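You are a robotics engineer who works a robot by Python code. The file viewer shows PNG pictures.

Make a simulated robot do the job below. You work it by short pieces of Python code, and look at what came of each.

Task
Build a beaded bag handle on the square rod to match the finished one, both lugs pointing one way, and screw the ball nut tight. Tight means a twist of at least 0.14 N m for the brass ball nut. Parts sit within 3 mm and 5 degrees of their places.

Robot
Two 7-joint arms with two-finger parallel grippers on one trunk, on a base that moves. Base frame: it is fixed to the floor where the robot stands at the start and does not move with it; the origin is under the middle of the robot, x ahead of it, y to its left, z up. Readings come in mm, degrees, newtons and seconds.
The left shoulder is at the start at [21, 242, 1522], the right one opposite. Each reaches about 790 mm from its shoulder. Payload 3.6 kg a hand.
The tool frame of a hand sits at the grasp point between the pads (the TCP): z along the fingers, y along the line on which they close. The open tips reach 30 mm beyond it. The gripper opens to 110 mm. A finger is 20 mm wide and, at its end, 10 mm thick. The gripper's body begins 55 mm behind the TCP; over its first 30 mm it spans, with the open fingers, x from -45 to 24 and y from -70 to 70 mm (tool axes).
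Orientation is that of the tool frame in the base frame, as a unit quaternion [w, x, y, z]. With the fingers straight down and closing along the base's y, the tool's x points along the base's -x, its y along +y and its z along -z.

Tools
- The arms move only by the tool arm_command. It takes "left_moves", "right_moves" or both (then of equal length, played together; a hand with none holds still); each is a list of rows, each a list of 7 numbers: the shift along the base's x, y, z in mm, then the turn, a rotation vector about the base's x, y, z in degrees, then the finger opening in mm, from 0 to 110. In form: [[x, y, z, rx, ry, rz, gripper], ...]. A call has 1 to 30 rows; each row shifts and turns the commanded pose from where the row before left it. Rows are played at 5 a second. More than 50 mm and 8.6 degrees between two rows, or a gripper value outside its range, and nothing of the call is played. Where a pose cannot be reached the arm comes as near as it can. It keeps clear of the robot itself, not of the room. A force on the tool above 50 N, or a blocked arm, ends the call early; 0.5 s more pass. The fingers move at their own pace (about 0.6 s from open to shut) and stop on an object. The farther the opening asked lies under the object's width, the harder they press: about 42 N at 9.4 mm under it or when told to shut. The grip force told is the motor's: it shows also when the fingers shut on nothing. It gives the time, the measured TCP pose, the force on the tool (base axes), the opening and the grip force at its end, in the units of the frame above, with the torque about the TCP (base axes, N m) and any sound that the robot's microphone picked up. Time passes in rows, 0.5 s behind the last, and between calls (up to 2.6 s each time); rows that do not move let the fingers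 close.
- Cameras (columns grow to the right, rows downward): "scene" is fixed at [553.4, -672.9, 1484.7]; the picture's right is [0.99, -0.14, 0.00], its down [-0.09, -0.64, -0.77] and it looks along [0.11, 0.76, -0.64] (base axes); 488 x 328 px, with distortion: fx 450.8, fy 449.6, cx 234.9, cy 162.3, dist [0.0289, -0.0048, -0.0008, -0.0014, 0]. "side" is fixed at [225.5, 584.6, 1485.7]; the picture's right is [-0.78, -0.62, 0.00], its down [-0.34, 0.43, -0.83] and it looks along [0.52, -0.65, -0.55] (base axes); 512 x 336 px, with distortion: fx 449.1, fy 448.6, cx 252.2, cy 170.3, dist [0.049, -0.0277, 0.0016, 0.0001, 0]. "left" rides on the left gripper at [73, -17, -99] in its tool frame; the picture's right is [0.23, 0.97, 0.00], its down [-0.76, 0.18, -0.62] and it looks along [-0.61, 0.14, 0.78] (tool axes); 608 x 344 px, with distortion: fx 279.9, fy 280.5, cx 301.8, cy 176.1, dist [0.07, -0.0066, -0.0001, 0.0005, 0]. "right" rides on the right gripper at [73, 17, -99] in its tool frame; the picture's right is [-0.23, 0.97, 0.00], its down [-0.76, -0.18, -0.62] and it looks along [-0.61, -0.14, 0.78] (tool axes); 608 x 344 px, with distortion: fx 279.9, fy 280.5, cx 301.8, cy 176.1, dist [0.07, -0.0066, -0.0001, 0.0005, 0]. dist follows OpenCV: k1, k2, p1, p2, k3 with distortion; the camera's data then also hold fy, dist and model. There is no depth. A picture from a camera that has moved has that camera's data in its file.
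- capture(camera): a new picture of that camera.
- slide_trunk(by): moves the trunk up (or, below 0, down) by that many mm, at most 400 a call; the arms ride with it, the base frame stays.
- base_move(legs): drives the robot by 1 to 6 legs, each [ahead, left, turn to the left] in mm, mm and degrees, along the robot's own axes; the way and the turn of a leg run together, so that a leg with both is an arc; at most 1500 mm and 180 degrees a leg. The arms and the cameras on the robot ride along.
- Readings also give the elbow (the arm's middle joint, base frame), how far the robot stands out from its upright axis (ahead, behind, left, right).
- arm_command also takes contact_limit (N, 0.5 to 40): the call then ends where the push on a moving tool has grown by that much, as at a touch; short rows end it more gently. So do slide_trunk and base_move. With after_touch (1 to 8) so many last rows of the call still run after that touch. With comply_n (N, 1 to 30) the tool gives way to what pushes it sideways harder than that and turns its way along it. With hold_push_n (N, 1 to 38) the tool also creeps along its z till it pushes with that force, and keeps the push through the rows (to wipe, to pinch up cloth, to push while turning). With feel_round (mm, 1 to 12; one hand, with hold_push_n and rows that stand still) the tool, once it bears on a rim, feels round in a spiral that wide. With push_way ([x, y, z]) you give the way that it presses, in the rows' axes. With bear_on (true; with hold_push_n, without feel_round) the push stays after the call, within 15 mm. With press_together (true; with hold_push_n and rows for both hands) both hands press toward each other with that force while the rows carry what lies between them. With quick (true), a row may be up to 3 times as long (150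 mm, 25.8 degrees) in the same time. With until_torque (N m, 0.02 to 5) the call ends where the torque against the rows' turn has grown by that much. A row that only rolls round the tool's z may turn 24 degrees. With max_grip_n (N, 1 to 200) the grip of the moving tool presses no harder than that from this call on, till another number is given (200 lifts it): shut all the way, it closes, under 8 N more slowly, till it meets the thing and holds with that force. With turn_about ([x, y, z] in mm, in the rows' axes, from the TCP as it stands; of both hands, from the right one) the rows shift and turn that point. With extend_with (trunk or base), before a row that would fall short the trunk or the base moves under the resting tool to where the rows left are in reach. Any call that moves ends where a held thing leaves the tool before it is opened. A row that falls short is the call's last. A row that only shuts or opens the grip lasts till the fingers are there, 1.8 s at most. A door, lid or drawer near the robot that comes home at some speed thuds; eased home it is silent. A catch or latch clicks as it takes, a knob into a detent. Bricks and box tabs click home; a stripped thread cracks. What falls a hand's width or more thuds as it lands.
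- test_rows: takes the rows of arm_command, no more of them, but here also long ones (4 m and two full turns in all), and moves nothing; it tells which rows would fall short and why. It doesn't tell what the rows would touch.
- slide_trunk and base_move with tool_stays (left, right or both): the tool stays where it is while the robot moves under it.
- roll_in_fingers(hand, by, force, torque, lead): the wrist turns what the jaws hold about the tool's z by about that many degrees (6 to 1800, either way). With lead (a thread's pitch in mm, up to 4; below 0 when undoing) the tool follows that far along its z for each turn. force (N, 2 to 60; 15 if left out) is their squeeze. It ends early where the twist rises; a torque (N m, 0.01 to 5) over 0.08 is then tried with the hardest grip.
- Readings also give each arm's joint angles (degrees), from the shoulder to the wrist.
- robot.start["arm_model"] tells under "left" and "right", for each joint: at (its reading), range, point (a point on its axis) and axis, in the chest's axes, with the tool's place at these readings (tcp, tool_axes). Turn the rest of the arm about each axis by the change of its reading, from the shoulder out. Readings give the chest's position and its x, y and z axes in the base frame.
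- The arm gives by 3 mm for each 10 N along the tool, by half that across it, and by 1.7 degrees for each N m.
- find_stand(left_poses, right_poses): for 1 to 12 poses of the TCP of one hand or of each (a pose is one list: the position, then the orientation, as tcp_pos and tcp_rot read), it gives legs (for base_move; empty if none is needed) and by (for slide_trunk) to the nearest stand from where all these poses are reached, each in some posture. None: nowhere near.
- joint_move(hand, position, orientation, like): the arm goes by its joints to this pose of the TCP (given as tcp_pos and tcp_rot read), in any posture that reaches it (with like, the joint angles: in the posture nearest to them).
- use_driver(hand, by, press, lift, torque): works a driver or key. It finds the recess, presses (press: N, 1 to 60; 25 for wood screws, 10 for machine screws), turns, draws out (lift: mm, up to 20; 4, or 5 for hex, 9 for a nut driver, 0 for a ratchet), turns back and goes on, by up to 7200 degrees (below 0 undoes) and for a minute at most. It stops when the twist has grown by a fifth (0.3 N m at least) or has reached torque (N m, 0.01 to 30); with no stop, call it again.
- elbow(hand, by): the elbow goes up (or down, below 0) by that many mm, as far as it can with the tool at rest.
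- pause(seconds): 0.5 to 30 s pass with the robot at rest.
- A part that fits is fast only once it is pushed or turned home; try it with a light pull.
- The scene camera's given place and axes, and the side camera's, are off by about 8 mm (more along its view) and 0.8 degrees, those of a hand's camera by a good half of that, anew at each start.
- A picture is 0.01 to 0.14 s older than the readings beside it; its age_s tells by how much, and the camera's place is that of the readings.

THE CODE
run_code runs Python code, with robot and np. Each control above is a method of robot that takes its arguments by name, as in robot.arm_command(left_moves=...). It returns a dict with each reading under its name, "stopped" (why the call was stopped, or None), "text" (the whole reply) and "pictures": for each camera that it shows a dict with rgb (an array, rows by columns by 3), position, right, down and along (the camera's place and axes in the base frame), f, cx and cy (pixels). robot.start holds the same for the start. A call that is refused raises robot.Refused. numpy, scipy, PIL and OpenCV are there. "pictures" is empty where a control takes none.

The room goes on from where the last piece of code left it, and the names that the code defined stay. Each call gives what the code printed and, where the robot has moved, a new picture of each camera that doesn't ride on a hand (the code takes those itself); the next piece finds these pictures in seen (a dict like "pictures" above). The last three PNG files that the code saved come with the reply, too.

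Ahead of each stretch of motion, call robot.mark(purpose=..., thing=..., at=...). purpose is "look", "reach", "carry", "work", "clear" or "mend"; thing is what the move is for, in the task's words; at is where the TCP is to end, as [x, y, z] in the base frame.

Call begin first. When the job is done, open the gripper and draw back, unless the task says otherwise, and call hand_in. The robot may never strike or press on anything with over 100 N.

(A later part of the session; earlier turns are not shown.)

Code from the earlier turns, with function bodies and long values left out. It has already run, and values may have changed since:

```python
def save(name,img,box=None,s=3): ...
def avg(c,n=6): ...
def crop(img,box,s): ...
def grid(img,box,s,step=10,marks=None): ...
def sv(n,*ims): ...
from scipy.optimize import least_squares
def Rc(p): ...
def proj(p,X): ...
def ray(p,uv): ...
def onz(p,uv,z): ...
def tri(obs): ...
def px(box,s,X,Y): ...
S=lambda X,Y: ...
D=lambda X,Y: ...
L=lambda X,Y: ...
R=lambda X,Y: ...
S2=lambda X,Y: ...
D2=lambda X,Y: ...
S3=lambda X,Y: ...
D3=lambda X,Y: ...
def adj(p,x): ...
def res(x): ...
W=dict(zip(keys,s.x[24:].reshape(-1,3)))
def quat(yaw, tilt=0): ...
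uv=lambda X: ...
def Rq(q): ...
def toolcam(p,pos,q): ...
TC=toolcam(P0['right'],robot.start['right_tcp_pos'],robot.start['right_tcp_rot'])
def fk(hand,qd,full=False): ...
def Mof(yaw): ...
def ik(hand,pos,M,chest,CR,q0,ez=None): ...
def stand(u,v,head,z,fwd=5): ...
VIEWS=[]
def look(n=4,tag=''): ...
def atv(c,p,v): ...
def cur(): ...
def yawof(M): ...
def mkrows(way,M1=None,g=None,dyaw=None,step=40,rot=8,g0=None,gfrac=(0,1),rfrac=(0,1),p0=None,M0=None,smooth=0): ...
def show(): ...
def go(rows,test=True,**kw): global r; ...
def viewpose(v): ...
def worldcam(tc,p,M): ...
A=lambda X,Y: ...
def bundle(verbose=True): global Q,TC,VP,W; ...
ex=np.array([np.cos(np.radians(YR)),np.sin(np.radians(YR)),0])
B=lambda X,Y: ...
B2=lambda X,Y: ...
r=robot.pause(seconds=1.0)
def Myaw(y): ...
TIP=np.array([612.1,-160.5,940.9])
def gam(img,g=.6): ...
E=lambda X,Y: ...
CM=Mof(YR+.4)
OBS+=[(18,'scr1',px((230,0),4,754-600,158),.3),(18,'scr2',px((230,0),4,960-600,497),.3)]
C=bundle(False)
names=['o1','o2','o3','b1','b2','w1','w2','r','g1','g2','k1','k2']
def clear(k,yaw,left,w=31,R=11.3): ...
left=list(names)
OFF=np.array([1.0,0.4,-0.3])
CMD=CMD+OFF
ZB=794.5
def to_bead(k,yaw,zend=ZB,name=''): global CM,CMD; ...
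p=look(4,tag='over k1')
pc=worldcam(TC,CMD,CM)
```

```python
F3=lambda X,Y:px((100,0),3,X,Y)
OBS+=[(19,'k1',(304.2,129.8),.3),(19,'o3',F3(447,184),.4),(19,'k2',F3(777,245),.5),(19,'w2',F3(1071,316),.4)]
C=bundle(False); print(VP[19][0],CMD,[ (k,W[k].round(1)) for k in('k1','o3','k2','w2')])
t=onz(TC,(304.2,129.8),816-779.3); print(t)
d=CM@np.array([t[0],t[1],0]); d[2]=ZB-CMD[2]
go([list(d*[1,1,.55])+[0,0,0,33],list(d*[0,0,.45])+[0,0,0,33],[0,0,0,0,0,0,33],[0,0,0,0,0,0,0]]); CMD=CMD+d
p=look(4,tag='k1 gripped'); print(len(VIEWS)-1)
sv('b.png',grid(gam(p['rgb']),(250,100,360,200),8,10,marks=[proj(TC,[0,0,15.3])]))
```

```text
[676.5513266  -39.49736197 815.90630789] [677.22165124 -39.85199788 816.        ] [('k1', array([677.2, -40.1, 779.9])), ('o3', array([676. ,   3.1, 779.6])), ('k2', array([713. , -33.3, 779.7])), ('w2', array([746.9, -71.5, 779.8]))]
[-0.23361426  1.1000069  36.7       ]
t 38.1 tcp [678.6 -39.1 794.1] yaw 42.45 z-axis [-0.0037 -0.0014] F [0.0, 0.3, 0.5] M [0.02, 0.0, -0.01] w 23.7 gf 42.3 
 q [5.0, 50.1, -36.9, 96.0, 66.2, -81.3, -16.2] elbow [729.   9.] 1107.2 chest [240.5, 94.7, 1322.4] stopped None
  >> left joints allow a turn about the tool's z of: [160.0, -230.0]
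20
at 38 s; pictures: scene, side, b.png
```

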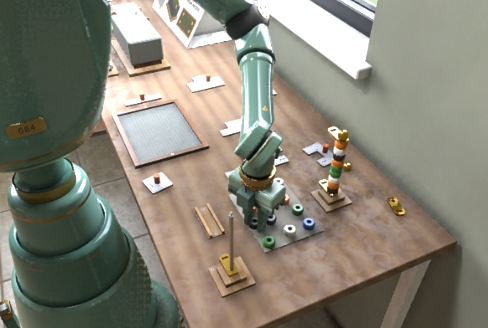

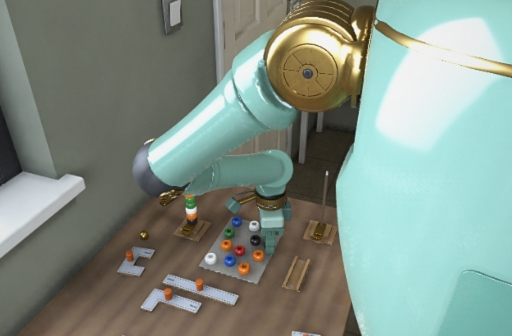

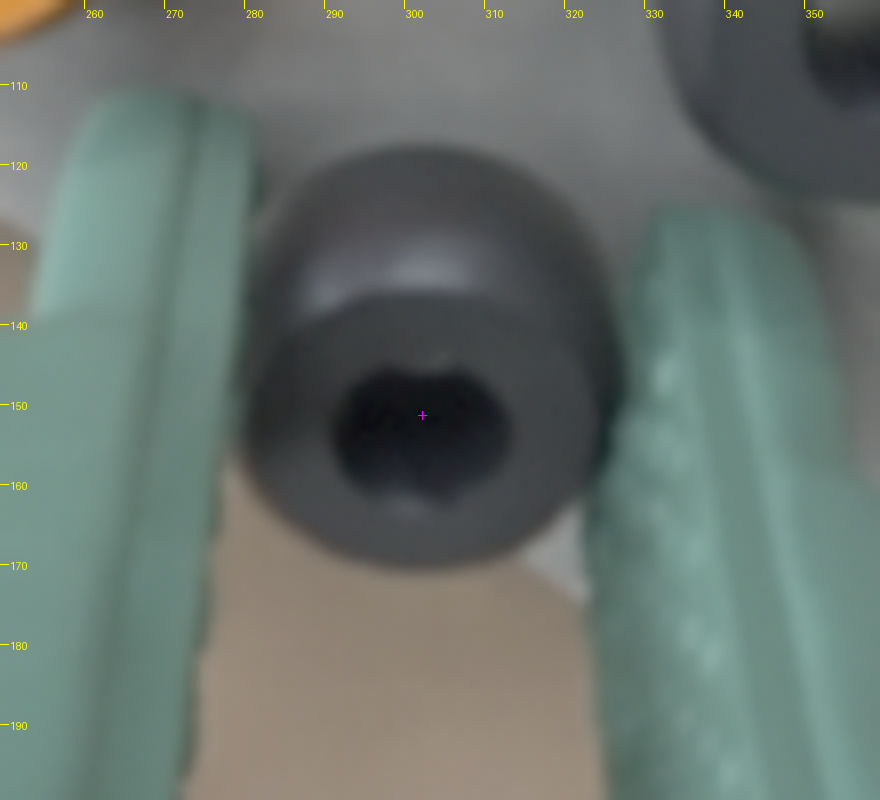

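```python
ROD=np.array([612.6,-160.9]); YB=107.7
def carry(off,name,zlow):
    global CMD,CM
    M1=Mof(YB); xy=ROD-(M1@[off[0],off[1],0])[:2]
    robot.mark(purpose='carry',thing=name,at=[xy[0],xy[1],zlow])
    dirn=CMD[:2]-xy; dirn/=np.linalg.norm(dirn)
    rows=mkrows([np.r_[CMD[:2],860],np.r_[xy+58*dirn,992],np.r_[xy+6*dirn,992],np.r_[xy,986]],M1,g=0,p0=CMD+[0,0,8],M0=CM,rfrac=(.1,.9),smooth=2,step=25)
    rows=[[0,0,8,0,0,0,0]]+rows+[[0,0,-7,0,0,0,0]]
    ok=go(rows)
    if ok and not r['stopped']: CMD=np.r_[xy,979]; CM=M1; return True
    return False
def thread(zlow,lim=5):
    global CMD
    n=int(np.ceil((CMD[2]-zlow)/5)); dz=(zlow-CMD[2])/n
    go([[0,0,dz,0,0,0,0]]*n,contact_limit=lim,test=False)
    if not r['stopped']: CMD=np.r_[CMD[:2],zlow]; return True
    return False
if carry((-0.8,0),'black bead',893):
    p=look(4,tag='k1 over tip'); print(len(VIEWS)-1)
    pc=worldcam(TC,CMD,CM)
    sv('a.png',grid(gam(p['rgb'],.8),(240,0,370,200),6,10,marks=[proj(pc,W['scr1']),proj(pc,W['scr2']),proj(pc,W['pl2']),proj(pc,W['tip']),proj(pc,np.r_[W['tip'][:2],880]),proj(TC,[-.8,0,14.6])]))
```

```text
t 41.2 tcp [ 612.8 -159.6  979.2] yaw 107.82 z-axis [-0.0004  0.0028] F [-0.9, -0.4, 0.0] M [0.03, 0.0, -0.02] w 23.7 gf 41.9 
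 q [35.2, 44.8, -44.5, 111.8, 98.7, -125.9, 88.2] elbow [ 716. -108.] 1132.6 chest [240.6, 94.6, 1321.6] stopped None
  >> left joints allow a turn about the tool's z of: [270.0, -80.0]
21
at 41 s; pictures: scene, side, a.png
```

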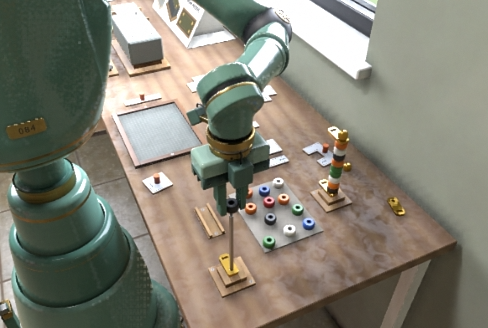

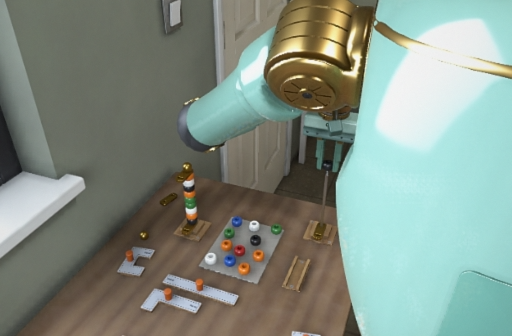

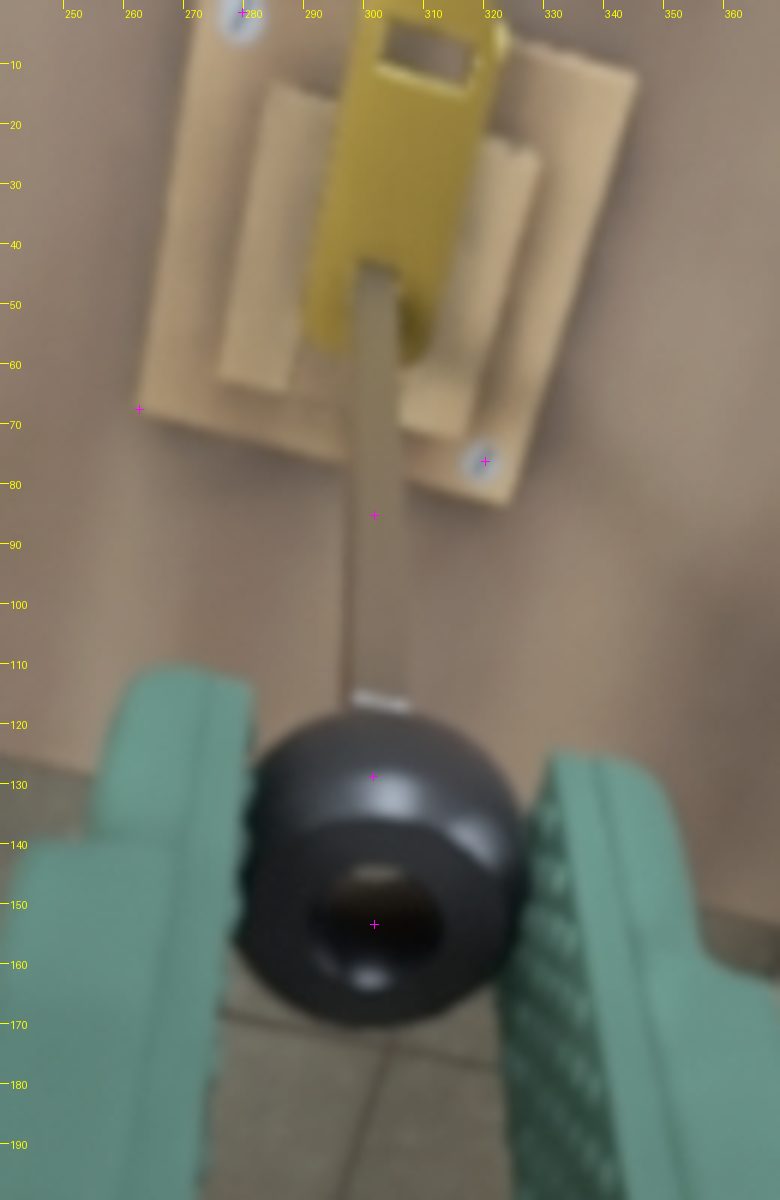

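```python
def release(name):
    robot.mark(purpose='clear',thing=name,at=list(CMD))
    go([[0,0,0,0,0,0,33]],test=False)
def check(k,tag):
    p=look(3,tag=tag); pc=worldcam(TC,CMD,CM)
    return grid(gam(p['rgb'],.8),(240,0,370,230),4,10,marks=[proj(pc,W[j]) for j in k])
if thread(893):
    release('black bead')
    i1=check(['scr2'],'k1 released')
    if to_bead('o3',107,name='orange bead'):
        i2=check(['o3'],'at o3'); sv('a.png',i1,i2)
```

```text
t 45.1 tcp [ 613.1 -160.3  893.5] yaw 107.82 z-axis [-0.0032  0.0024] F [-0.1, -0.3, 0.3] M [-0.01, -0.01, 0.0] w 23.7 gf 43.0 
 q [26.1, 38.8, -43.0, 101.0, 80.2, -112.2, 72.9] elbow [690. -88.] 1095.2 chest [240.5, 94.6, 1322.4] stopped None
  >> left joints allow a turn about the tool's z of: [240.0, -100.0]
t 45.7 tcp [ 612.3 -160.7  893.3] yaw 107.82 z-axis [-0.0032  0.0024] F [0.0, -0.1, 0.8] M [0.02, -0.03, 0.01] w 32.8 gf 0.0 
 q [26.1, 38.7, -43.0, 100.8, 80.1, -112.1, 72.7] elbow [690. -88.] 1095.2 chest [240.5, 94.6, 1322.4] stopped None
  >> left joints allow a turn about the tool's z of: [240.0, -100.0]
t 48.6 tcp [675.4   3.8 795.3] yaw 107.41 z-axis [-0.0016  0.0012] F [0.7, 0.0, 0.0] M [0.01, 0.03, 0.01] w 32.8 gf 0.0 
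 q [-3.0, 55.5, -35.2, 101.7, 63.8, -76.0, 49.9] elbow [746.  35.] 1127.7 chest [240.6, 94.5, 1321.4] stopped None
  >> left joints allow a turn about the tool's z of: [230.0, -170.0]
at 49 s; pictures: scene, side, a.png
```

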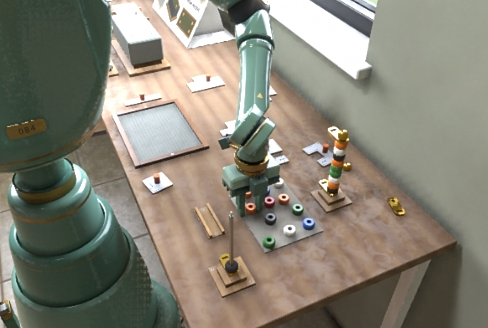

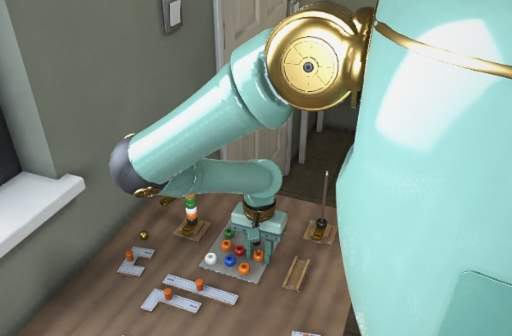

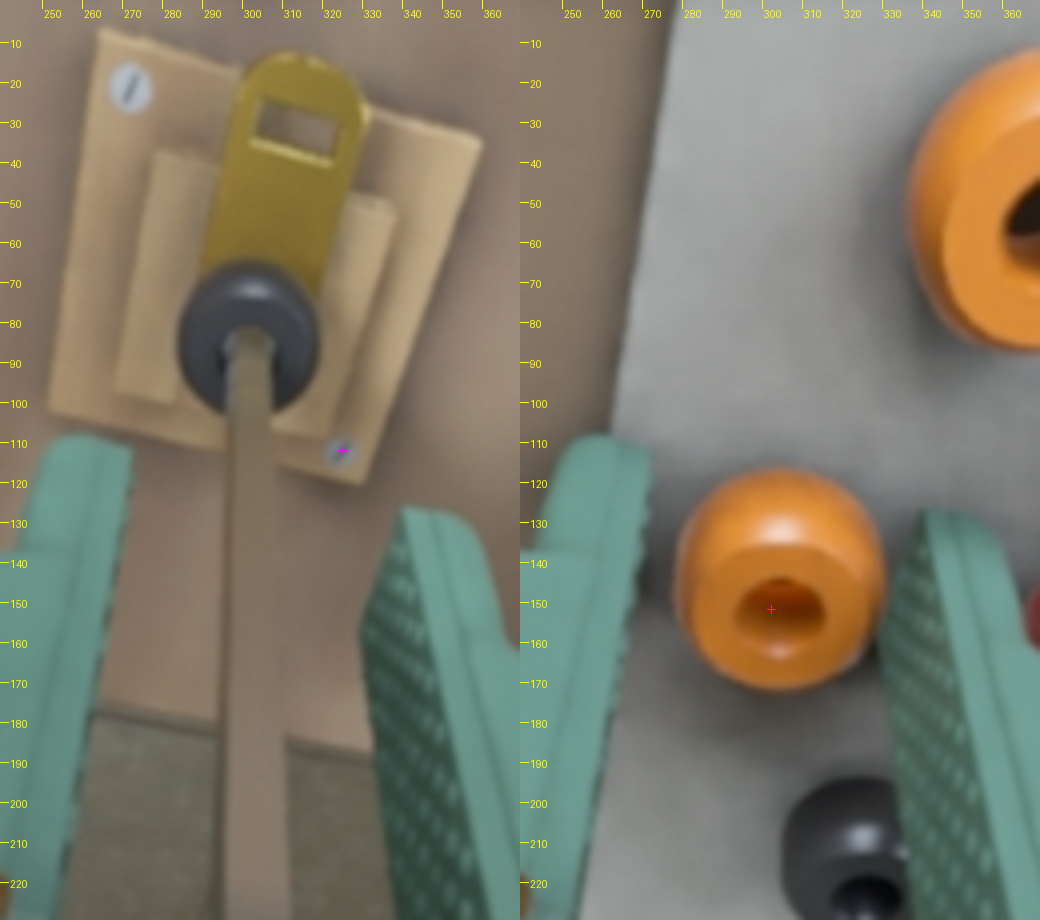

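```python
def cycle(uvb,name,zlow,nxt,nyaw,nname):
    t=onz(TC,uvb,14.8); print('offset',t.round(2))
    go([[0,0,0,0,0,0,0]],test=False)
    if not 21.5<r['left_grip_width']<26: print('bad grip'); return
    i0=check([],name+' gripped')
    if not carry((t[0],0),name,zlow): return
    if not thread(zlow): sv('a.png',i0,check(['scr2'],'stopped')); return
    release(name); i1=check(['scr2'],name+' released')
    if nxt is None: sv('a.png',i0,i1); return
    if to_bead(nxt,nyaw,name=nname):
        i2=check([nxt],'at '+nxt); sv('a.png',i0,i1,i2)
        pc=worldcam(TC,CMD,CM); sv('b.png',grid(VIEWS[-1]['rgb'],(0,0,608,260),2,20,marks=[proj(pc,W[k]) for k in names if ((W[k]-pc['position'])@pc['along'])>40]))
cycle((304.3,153.3),'orange bead',893,'w2',107,'white bead')
```

```text
offset [-0.52  1.11 14.8 ]
t 49.1 tcp [675.6   3.7 795. ] yaw 107.41 z-axis [-0.0016  0.0012] F [-0.5, 0.2, 0.9] M [-0.03, -0.04, -0.02] w 23.8 gf 42.4 
 q [-2.9, 55.4, -35.3, 101.6, 63.8, -76.0, 49.8] elbow [748.  35.] 1127.2 chest [240.6, 94.6, 1321.4] stopped None
  >> left joints allow a turn about the tool's z of: [230.0, -170.0]
t 52.3 tcp [ 613.4 -160.7  978.8] yaw 107.82 z-axis [-0.0028 -0.0004] F [0.5, -0.4, 0.5] M [0.01, 0.01, -0.01] w 23.8 gf 42.3 
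 q [35.0, 44.6, -44.4, 111.6, 98.4, -125.5, 87.7] elbow [ 716. -108.] 1130.2 chest [240.7, 94.9, 1322.2] stopped None
  >> left joints allow a turn about the tool's z of: [270.0, -80.0]
t 56.3 tcp [ 612.4 -160.8  891.6] yaw 107.98 z-axis [-0.0016  0.0012] F [0.3, 0.2, -0.7] M [0.0, -0.04, 0.04] w 23.8 gf 41.5 
 q [26.0, 38.6, -42.9, 100.9, 80.0, -112.2, 72.8] elbow [689. -85.] 1094.3 chest [240.5, 94.5, 1322.4] stopped None
  >> left joints allow a turn about the tool's z of: [240.0, -100.0]
t 56.9 tcp [ 612.5 -161.1  891.2] yaw 107.82 z-axis [-0.0016  0.0012] F [-0.5, -0.2, 0.0] M [0.01, 0.01, 0.01] w 32.8 gf 0.1 
 q [26.0, 38.5, -42.9, 100.7, 80.0, -112.1, 72.7] elbow [689. -85.] 1094.3 chest [241.5, 95.1, 1322.3] stopped None
  >> left joints allow a turn about the tool's z of: [240.0, -100.0]
t 59.5 tcp [748.  -71.4 794.7] yaw 107.41 z-axis [0.0028 0.0004] F [-0.9, 1.4, 2.0] M [0.04, 0.07, -0.04] w 32.9 gf 0.1 
 q [13.0, 47.1, -33.3, 80.8, 71.8, -82.1, 34.9] elbow [725. -25.] 1103.5 chest [241.5, 95.3, 1322.0] stopped None
  >> left joints allow a turn about the tool's z of: [210.0, -190.0]
at 60 s; pictures: scene, side, a.png, b.png
```

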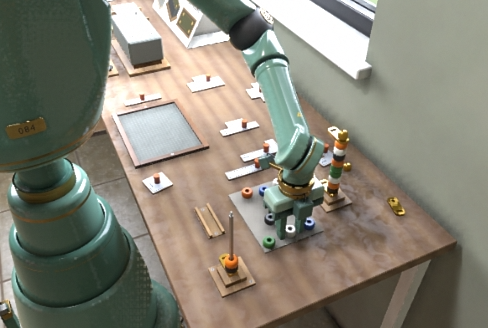

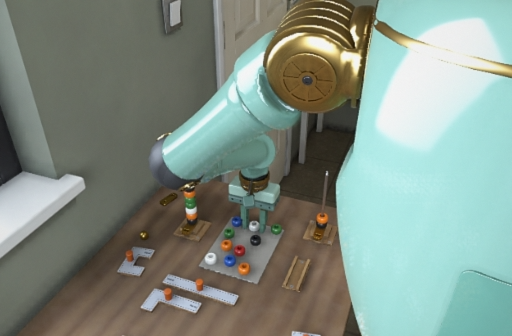

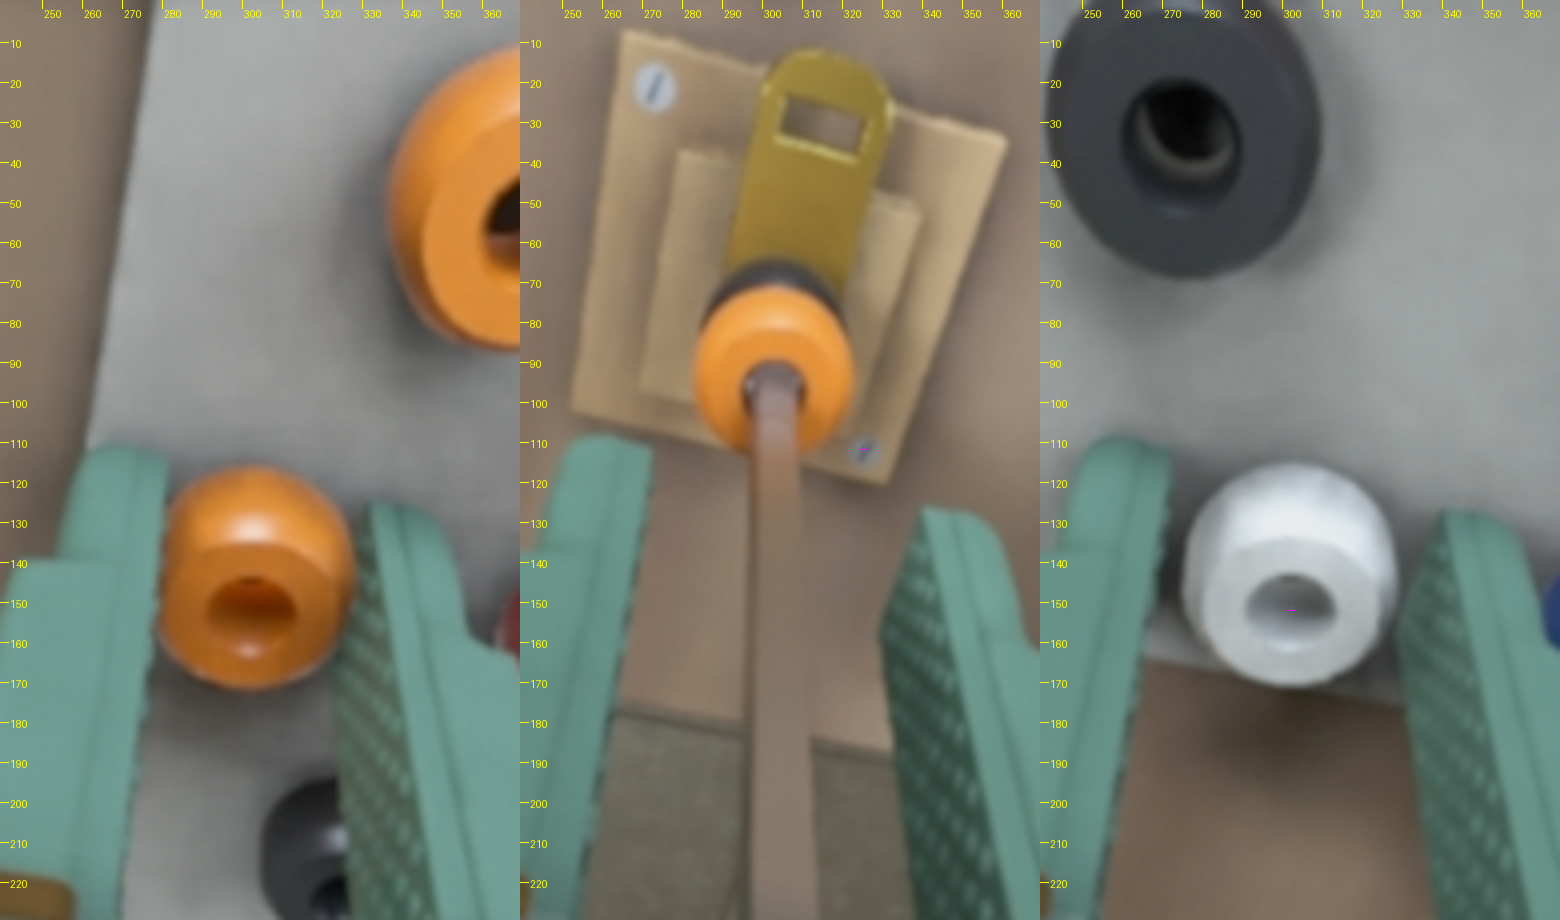

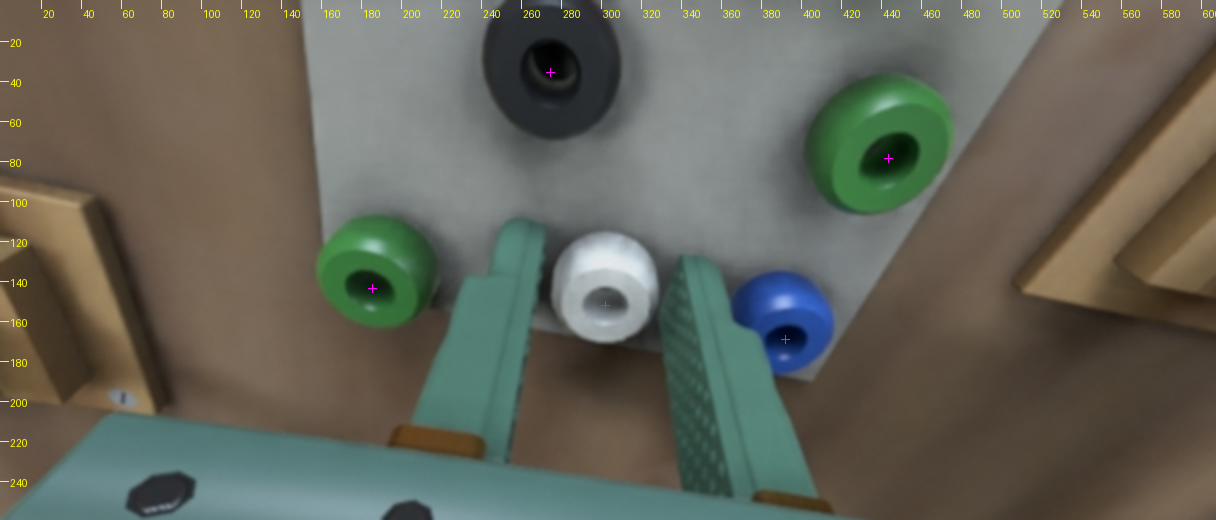

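```python
def show():
    p,M,g=cur(); e=np.array(r['left_elbow'])
    print('t',r['clock'],'tcp',p,'yaw %.1f'%yawof(M),'F',r['left_force'],'w',g,'gf',r['left_gripper_force'],'elbow',uv(e),e[2],'stopped',r['stopped'])
    known=('clock','left_','right_','trunk travel','robot x','stands out','chest ','left joints allow')
    for l in r['text'].split('\n'):
        if not l.startswith(known): print('  >>',l)
cycle((302.2,152.0),'white bead',893,'g2',107,'green bead')
```

```text
offset [-0.03 -0.04 14.8 ]
t 60.1 tcp [746.7 -71.1 794.9] yaw 107.2 F [0.5, 0.2, 2.1] w 23.7 gf 42.0 elbow [720. -28.] 1105.5 stopped None
t 63.3 tcp [ 613.3 -160.3  978.2] yaw 107.7 F [-0.2, 0.5, 0.3] w 23.7 gf 42.1 elbow [ 716. -106.] 1135.7 stopped None
t 67.3 tcp [ 612.7 -160.9  891.1] yaw 107.7 F [-0.1, -0.4, 0.1] w 23.7 gf 42.0 elbow [693. -91.] 1100.2 stopped None
t 68.3 tcp [ 612.2 -163.3  891.6] yaw 107.7 F [0.5, -1.1, 0.4] w 32.7 gf 0.1 elbow [692. -87.] 1099.4 stopped None
t 70.8 tcp [697.6 -94.7 793.6] yaw 107.2 F [-0.2, 0.0, 2.0] w 32.7 gf 0.1 elbow [713. -39.] 1094.5 stopped None
at 71 s; pictures: scene, side, a.png, b.png
```

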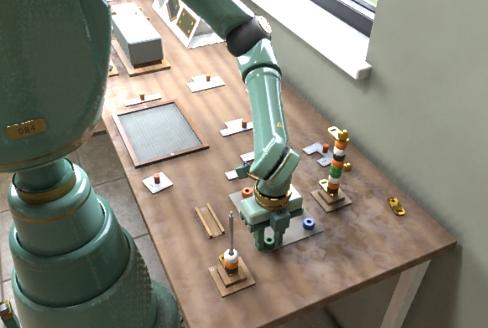

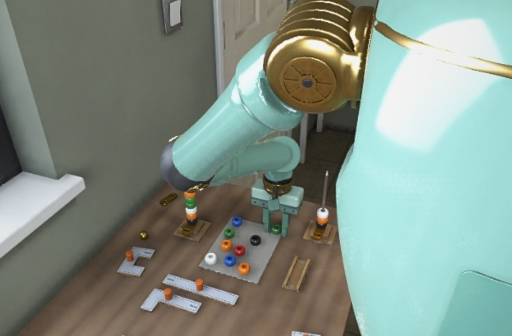

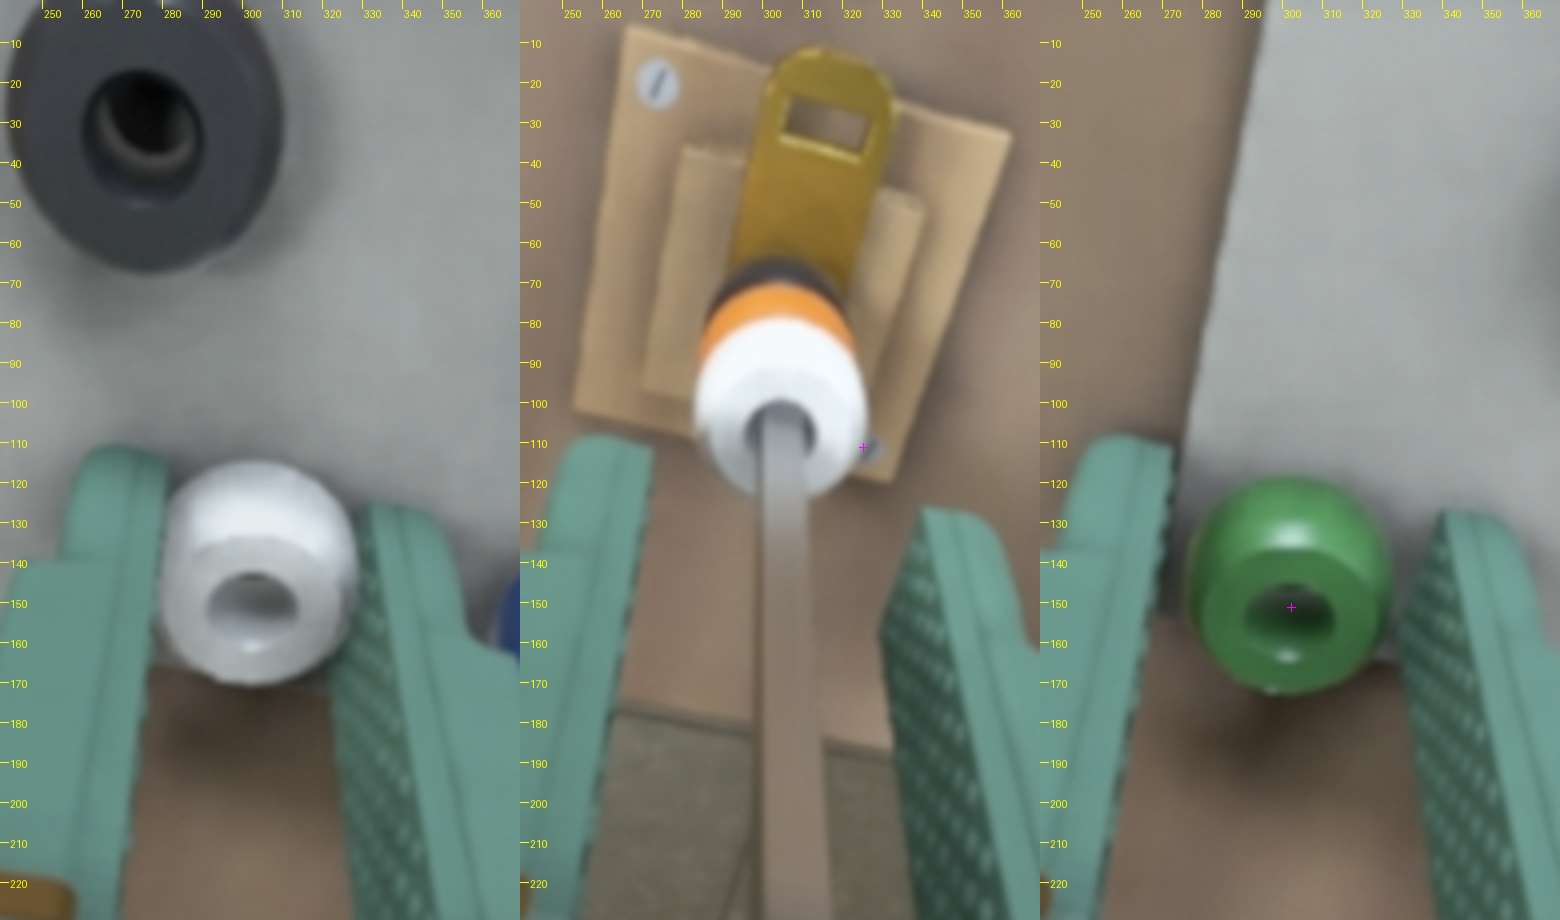

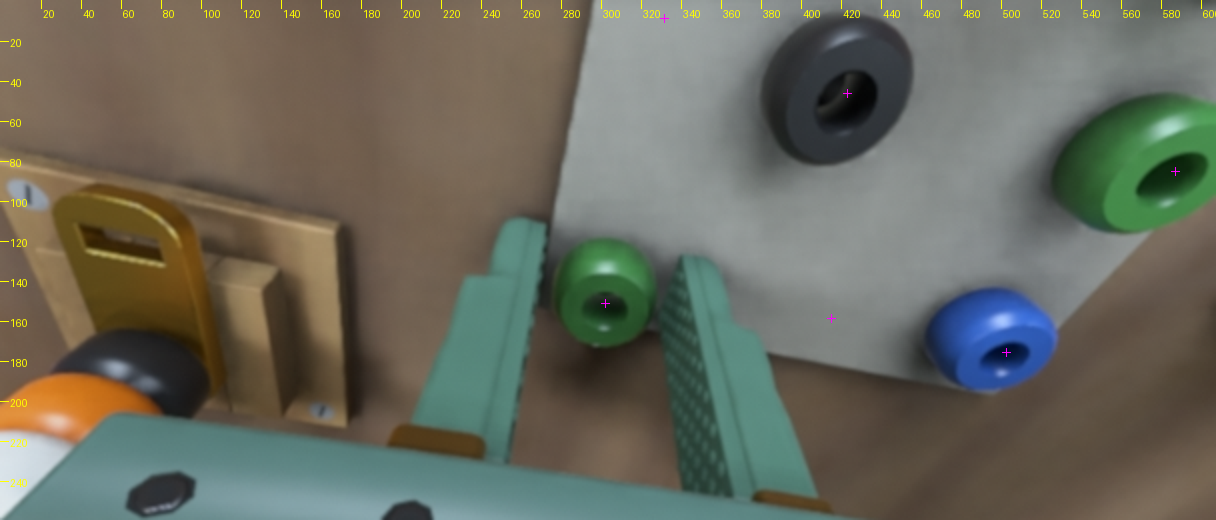

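```python
ZB=796
to_bead.__defaults__=(ZB,'')
cycle((301.9,154.7),'green bead',894,'g1',107,'second green bead')
```

```text
offset [-1.57  0.17 14.8 ]
t 71.3 tcp [697.2 -95.  793.6] yaw 107.2 F [-1.3, -0.2, 2.0] w 24.0 gf 42.1 elbow [713. -39.] 1094.5 stopped None
t 74.4 tcp [ 612.6 -159.2  976.8] yaw 107.8 F [-0.4, -0.4, -1.1] w 24.0 gf 42.1 elbow [ 721. -108.] 1140.6 stopped None
t 78.2 tcp [ 612.4 -160.6  892.2] yaw 107.8 F [0.1, 0.1, -0.7] w 24.0 gf 42.3 elbow [698. -89.] 1099.5 stopped None
t 78.8 tcp [ 613.2 -161.2  892.5] yaw 108.0 F [-0.8, 0.6, -0.9] w 32.9 gf 0.0 elbow [698. -89.] 1099.5 stopped None
t 82.1 tcp [775.9 -14.3 793.7] yaw 107.5 F [0.1, 0.1, 1.6] w 32.7 gf 0.1 elbow [750.   6.] 1135.9 stopped None
at 82 s; pictures: scene, side, a.png, b.png
```

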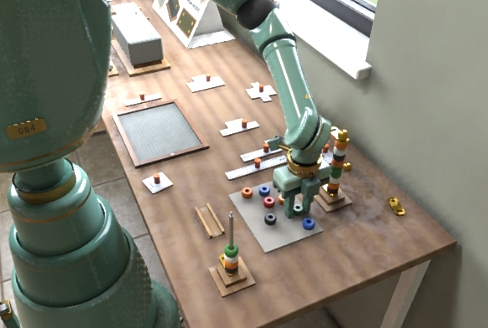

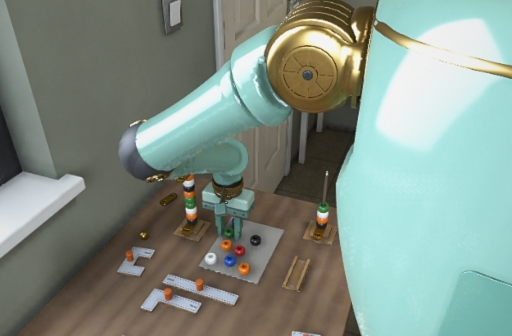

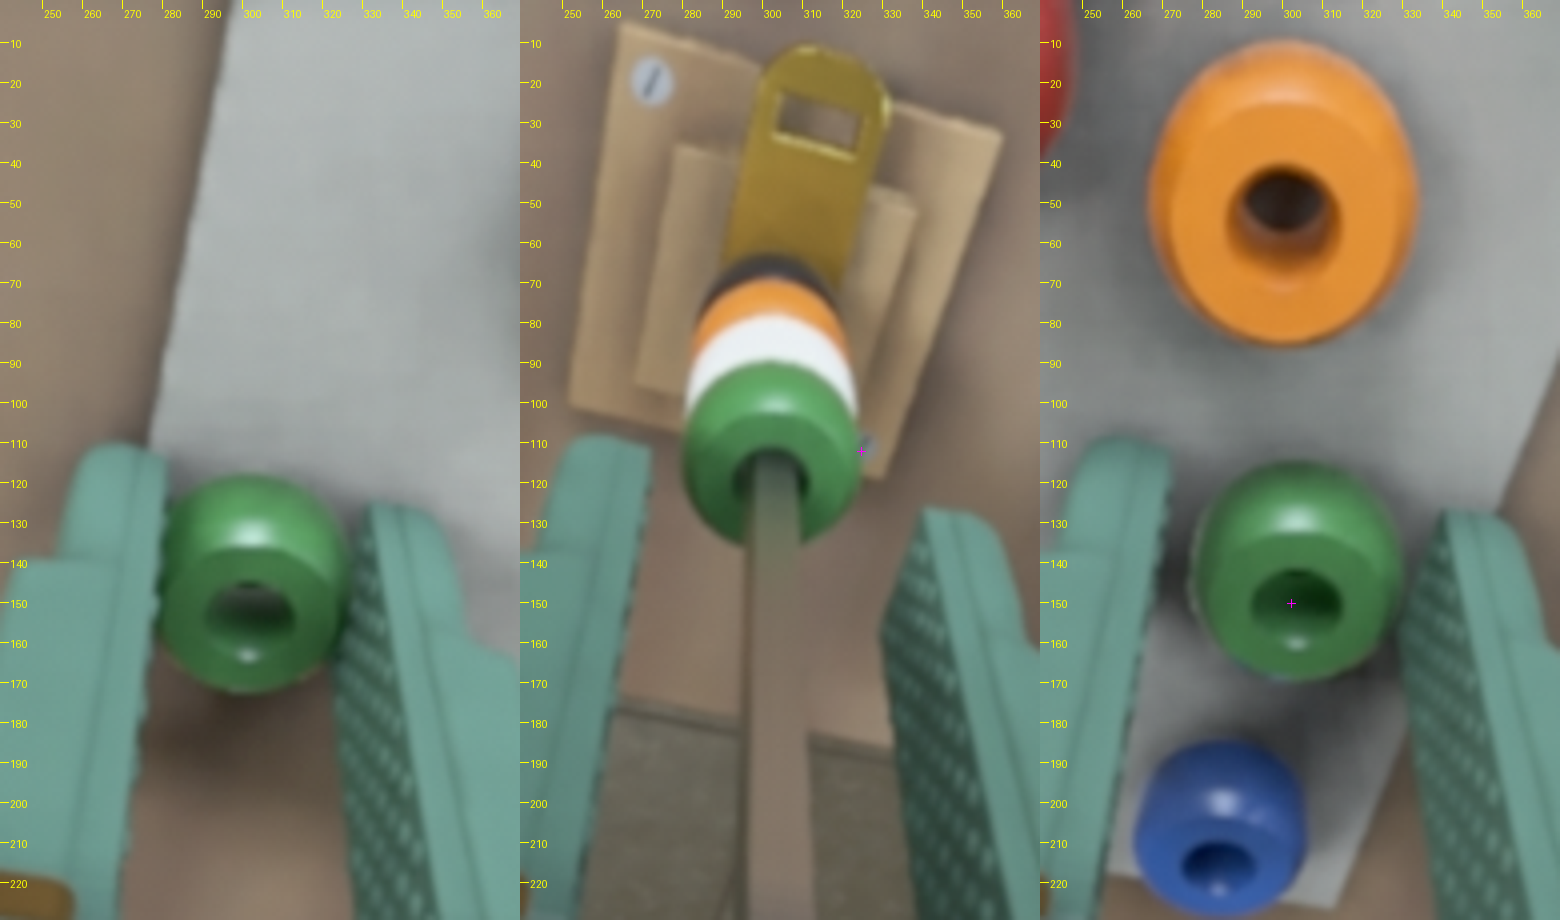

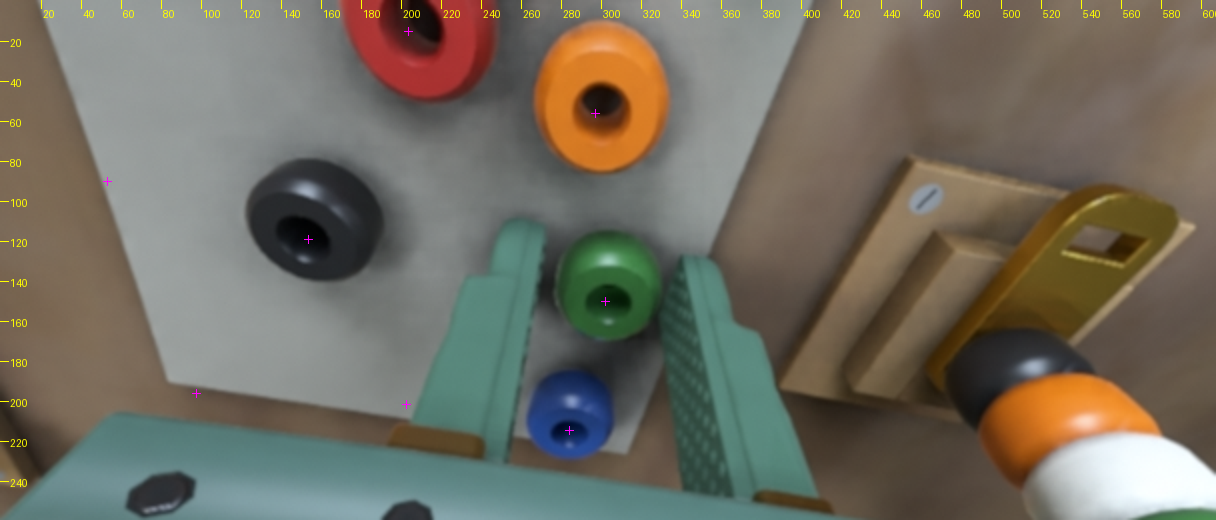

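```python
CMD[2]-=1.8
def fuse(k=.25):
    global CMD
    CMD=CMD+k*(np.array(r['left_tcp_pos'])-CMD)
left=['o1','o2','b1','b2','w1','r','k2']
for k in ['o1','k2','w1','o2']:
    print(k,{y:round(clear(k,y,left,33,12.5)) for y in range(27,190,10)}); left.remove(k)
ZB=795.5; to_bead.__defaults__=(ZB,'')
cycle((303.6,150.8),'second green bead',893,'o1',150,'second orange bead'); print(CMD)
```

```text
o1 {27: 14, 37: 10, 47: 5, 57: 1, 67: -1, 77: -1, 87: 0, 97: 0, 107: -1, 117: -1, 127: 2, 137: 6, 147: 11, 157: 14, 167: 17, 177: 21, 187: 20}
k2 {27: 11, 37: 14, 47: 19, 57: 23, 67: 26, 77: 30, 87: 30, 97: 27, 107: 24, 117: 19, 127: 15, 137: 11, 147: 9, 157: 9, 167: 10, 177: 10, 187: 9}
w1 {27: 13, 37: 15, 47: 19, 57: 16, 67: 13, 77: 8, 87: 4, 97: 2, 107: 2, 117: 3, 127: 3, 137: 2, 147: 2, 157: 5, 167: 9, 177: 14, 187: 14}
o2 {27: 8, 37: 8, 47: 5, 57: 0, 67: -4, 77: -7, 87: -6, 97: -5, 107: -6, 117: -7, 127: -5, 137: -1, 147: 4, 157: 7, 167: 10, 177: 13, 187: 13}
offset [ 0.79  0.45 14.8 ]
t 82.6 tcp [777.9 -13.3 794.6] yaw 107.5 F [0.5, 0.0, 2.1] w 23.9 gf 42.1 elbow [752.   7.] 1134.9 stopped None
t 86.0 tcp [ 612.1 -161.1  979. ] yaw 108.0 F [-0.1, 1.3, -0.3] w 23.9 gf 41.5 elbow [ 720. -109.] 1138.5 stopped None
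t 90.0 tcp [ 613.  -162.6  891.8] yaw 108.0 F [1.0, 0.7, -0.2] w 23.9 gf 42.0 elbow [697. -96.] 1105.0 stopped None
t 90.6 tcp [ 613.1 -163.   891.4] yaw 108.0 F [-0.6, -0.4, 0.2] w 32.8 gf 0.0 elbow [697. -96.] 1105.0 stopped None
t 94.0 tcp [674.1  53.2 793.7] yaw 150.5 F [-1.0, -1.0, -0.1] w 32.8 gf 0.1 elbow [769.  56.] 1160.8 stopped None
[675.8807358   53.51111271 795.5       ]
at 94 s; pictures: scene, side, a.png, b.png
```

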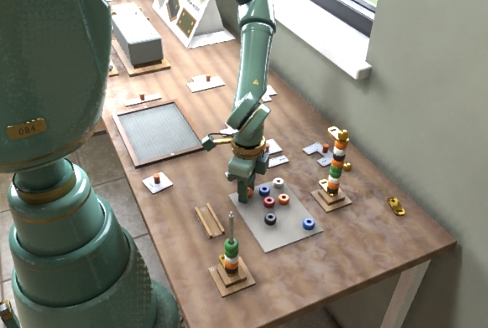

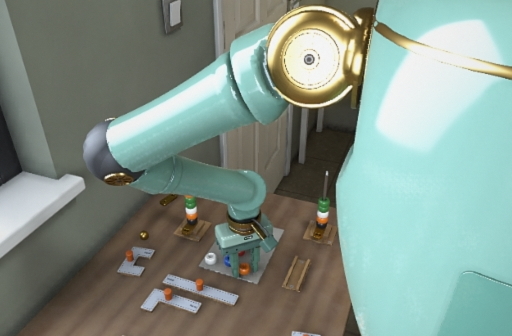

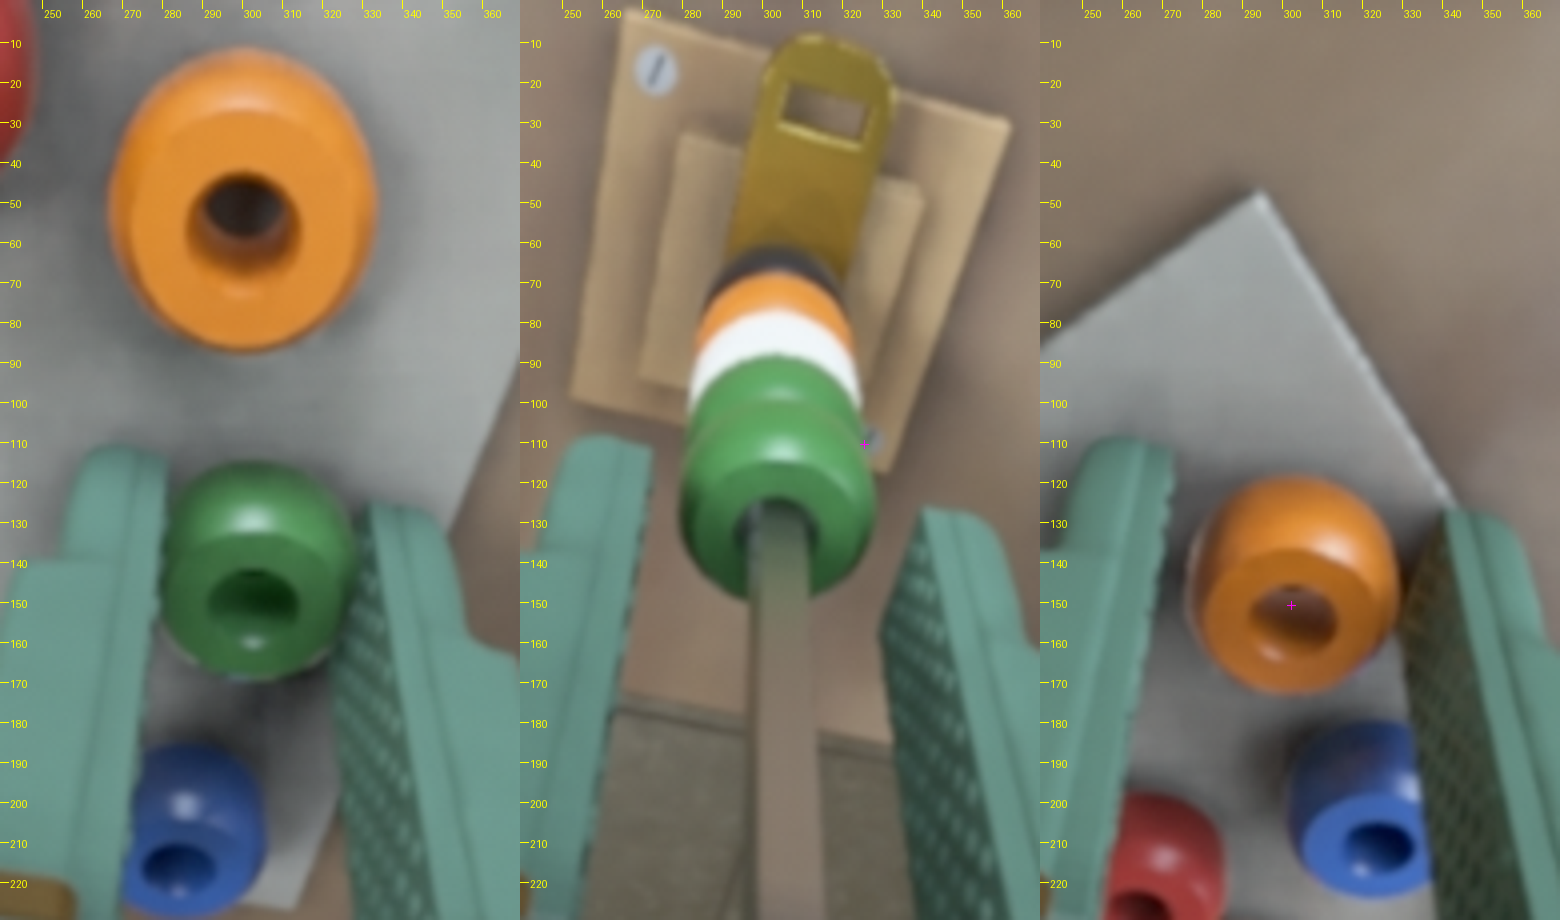

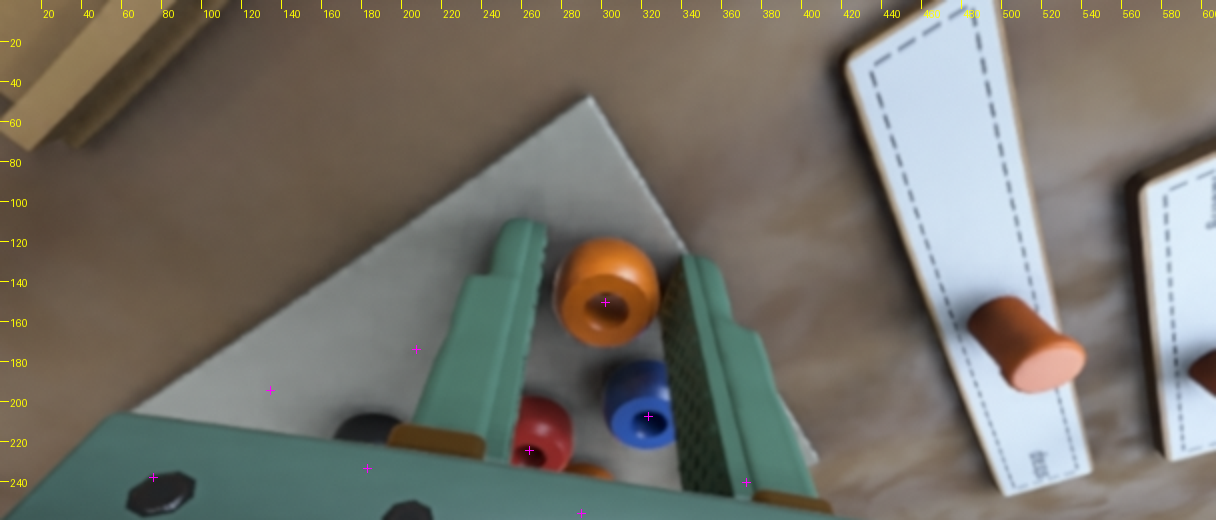

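```python
def pose_from(v,obs,p0,M):
    f=lambda x:np.r_[np.concatenate([(proj(worldcam(TC,p0+x,M),W[k])-u_)/.4 for k,u_ in obs]),x/1.5]
    return p0+least_squares(f,np.zeros(3)).x
v=VIEWS[-2]; print(v['tag']); p0,M0=viewpose(v)
pp=pose_from(v,[('scr1',(273.3,16.8)),('scr2',(327,109.7))],p0,M0); print(p0,pp)
pc=worldcam(TC,pp,M0)
for z in (863,864.5,866): print(z,proj(pc,np.r_[W['tip'][:2],z]))
CMD+=[-.4,-.6,-1.0]
cycle((302.8,154.8),'second orange bead',897.5,'k2',107,'second black bead'); print(CMD)
```

```text
second green bead released
[ 613.3234671  -162.93563227  891.33757686] [ 613.14849705 -163.5240229   890.93228927]
863 [303.75543524 132.73843178]
864.5 [303.76768769 134.26254143]
866 [303.78015808 135.81154548]
offset [-1.53  0.61 14.8 ]
t 94.6 tcp [674.2  53.  793.9] yaw 150.5 F [-0.1, -0.8, 0.2] w 24.6 gf 42.1 elbow [769.  56.] 1160.8 stopped None
t 98.0 tcp [ 613.2 -158.9  978.3] yaw 108.0 F [-0.5, 0.1, -0.4] w 24.6 gf 42.1 elbow [ 720. -104.] 1134.1 stopped None
t 101.9 tcp [ 611.8 -158.9  897.1] yaw 108.0 F [-0.6, -0.6, -0.2] w 24.6 gf 41.9 elbow [696. -87.] 1098.9 stopped None
t 102.5 tcp [ 613.5 -158.5  897.9] yaw 108.0 F [0.0, -0.1, -0.5] w 32.8 gf 0.0 elbow [693. -87.] 1099.5 stopped None
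t 105.4 tcp [714.9 -33.9 794.6] yaw 107.4 F [-0.2, 0.3, 0.0] w 32.8 gf 0.0 elbow [740.   9.] 1119.2 stopped None
[713.00668993 -33.32994971 795.5       ]
at 105 s; pictures: scene, side, a.png, b.png
```

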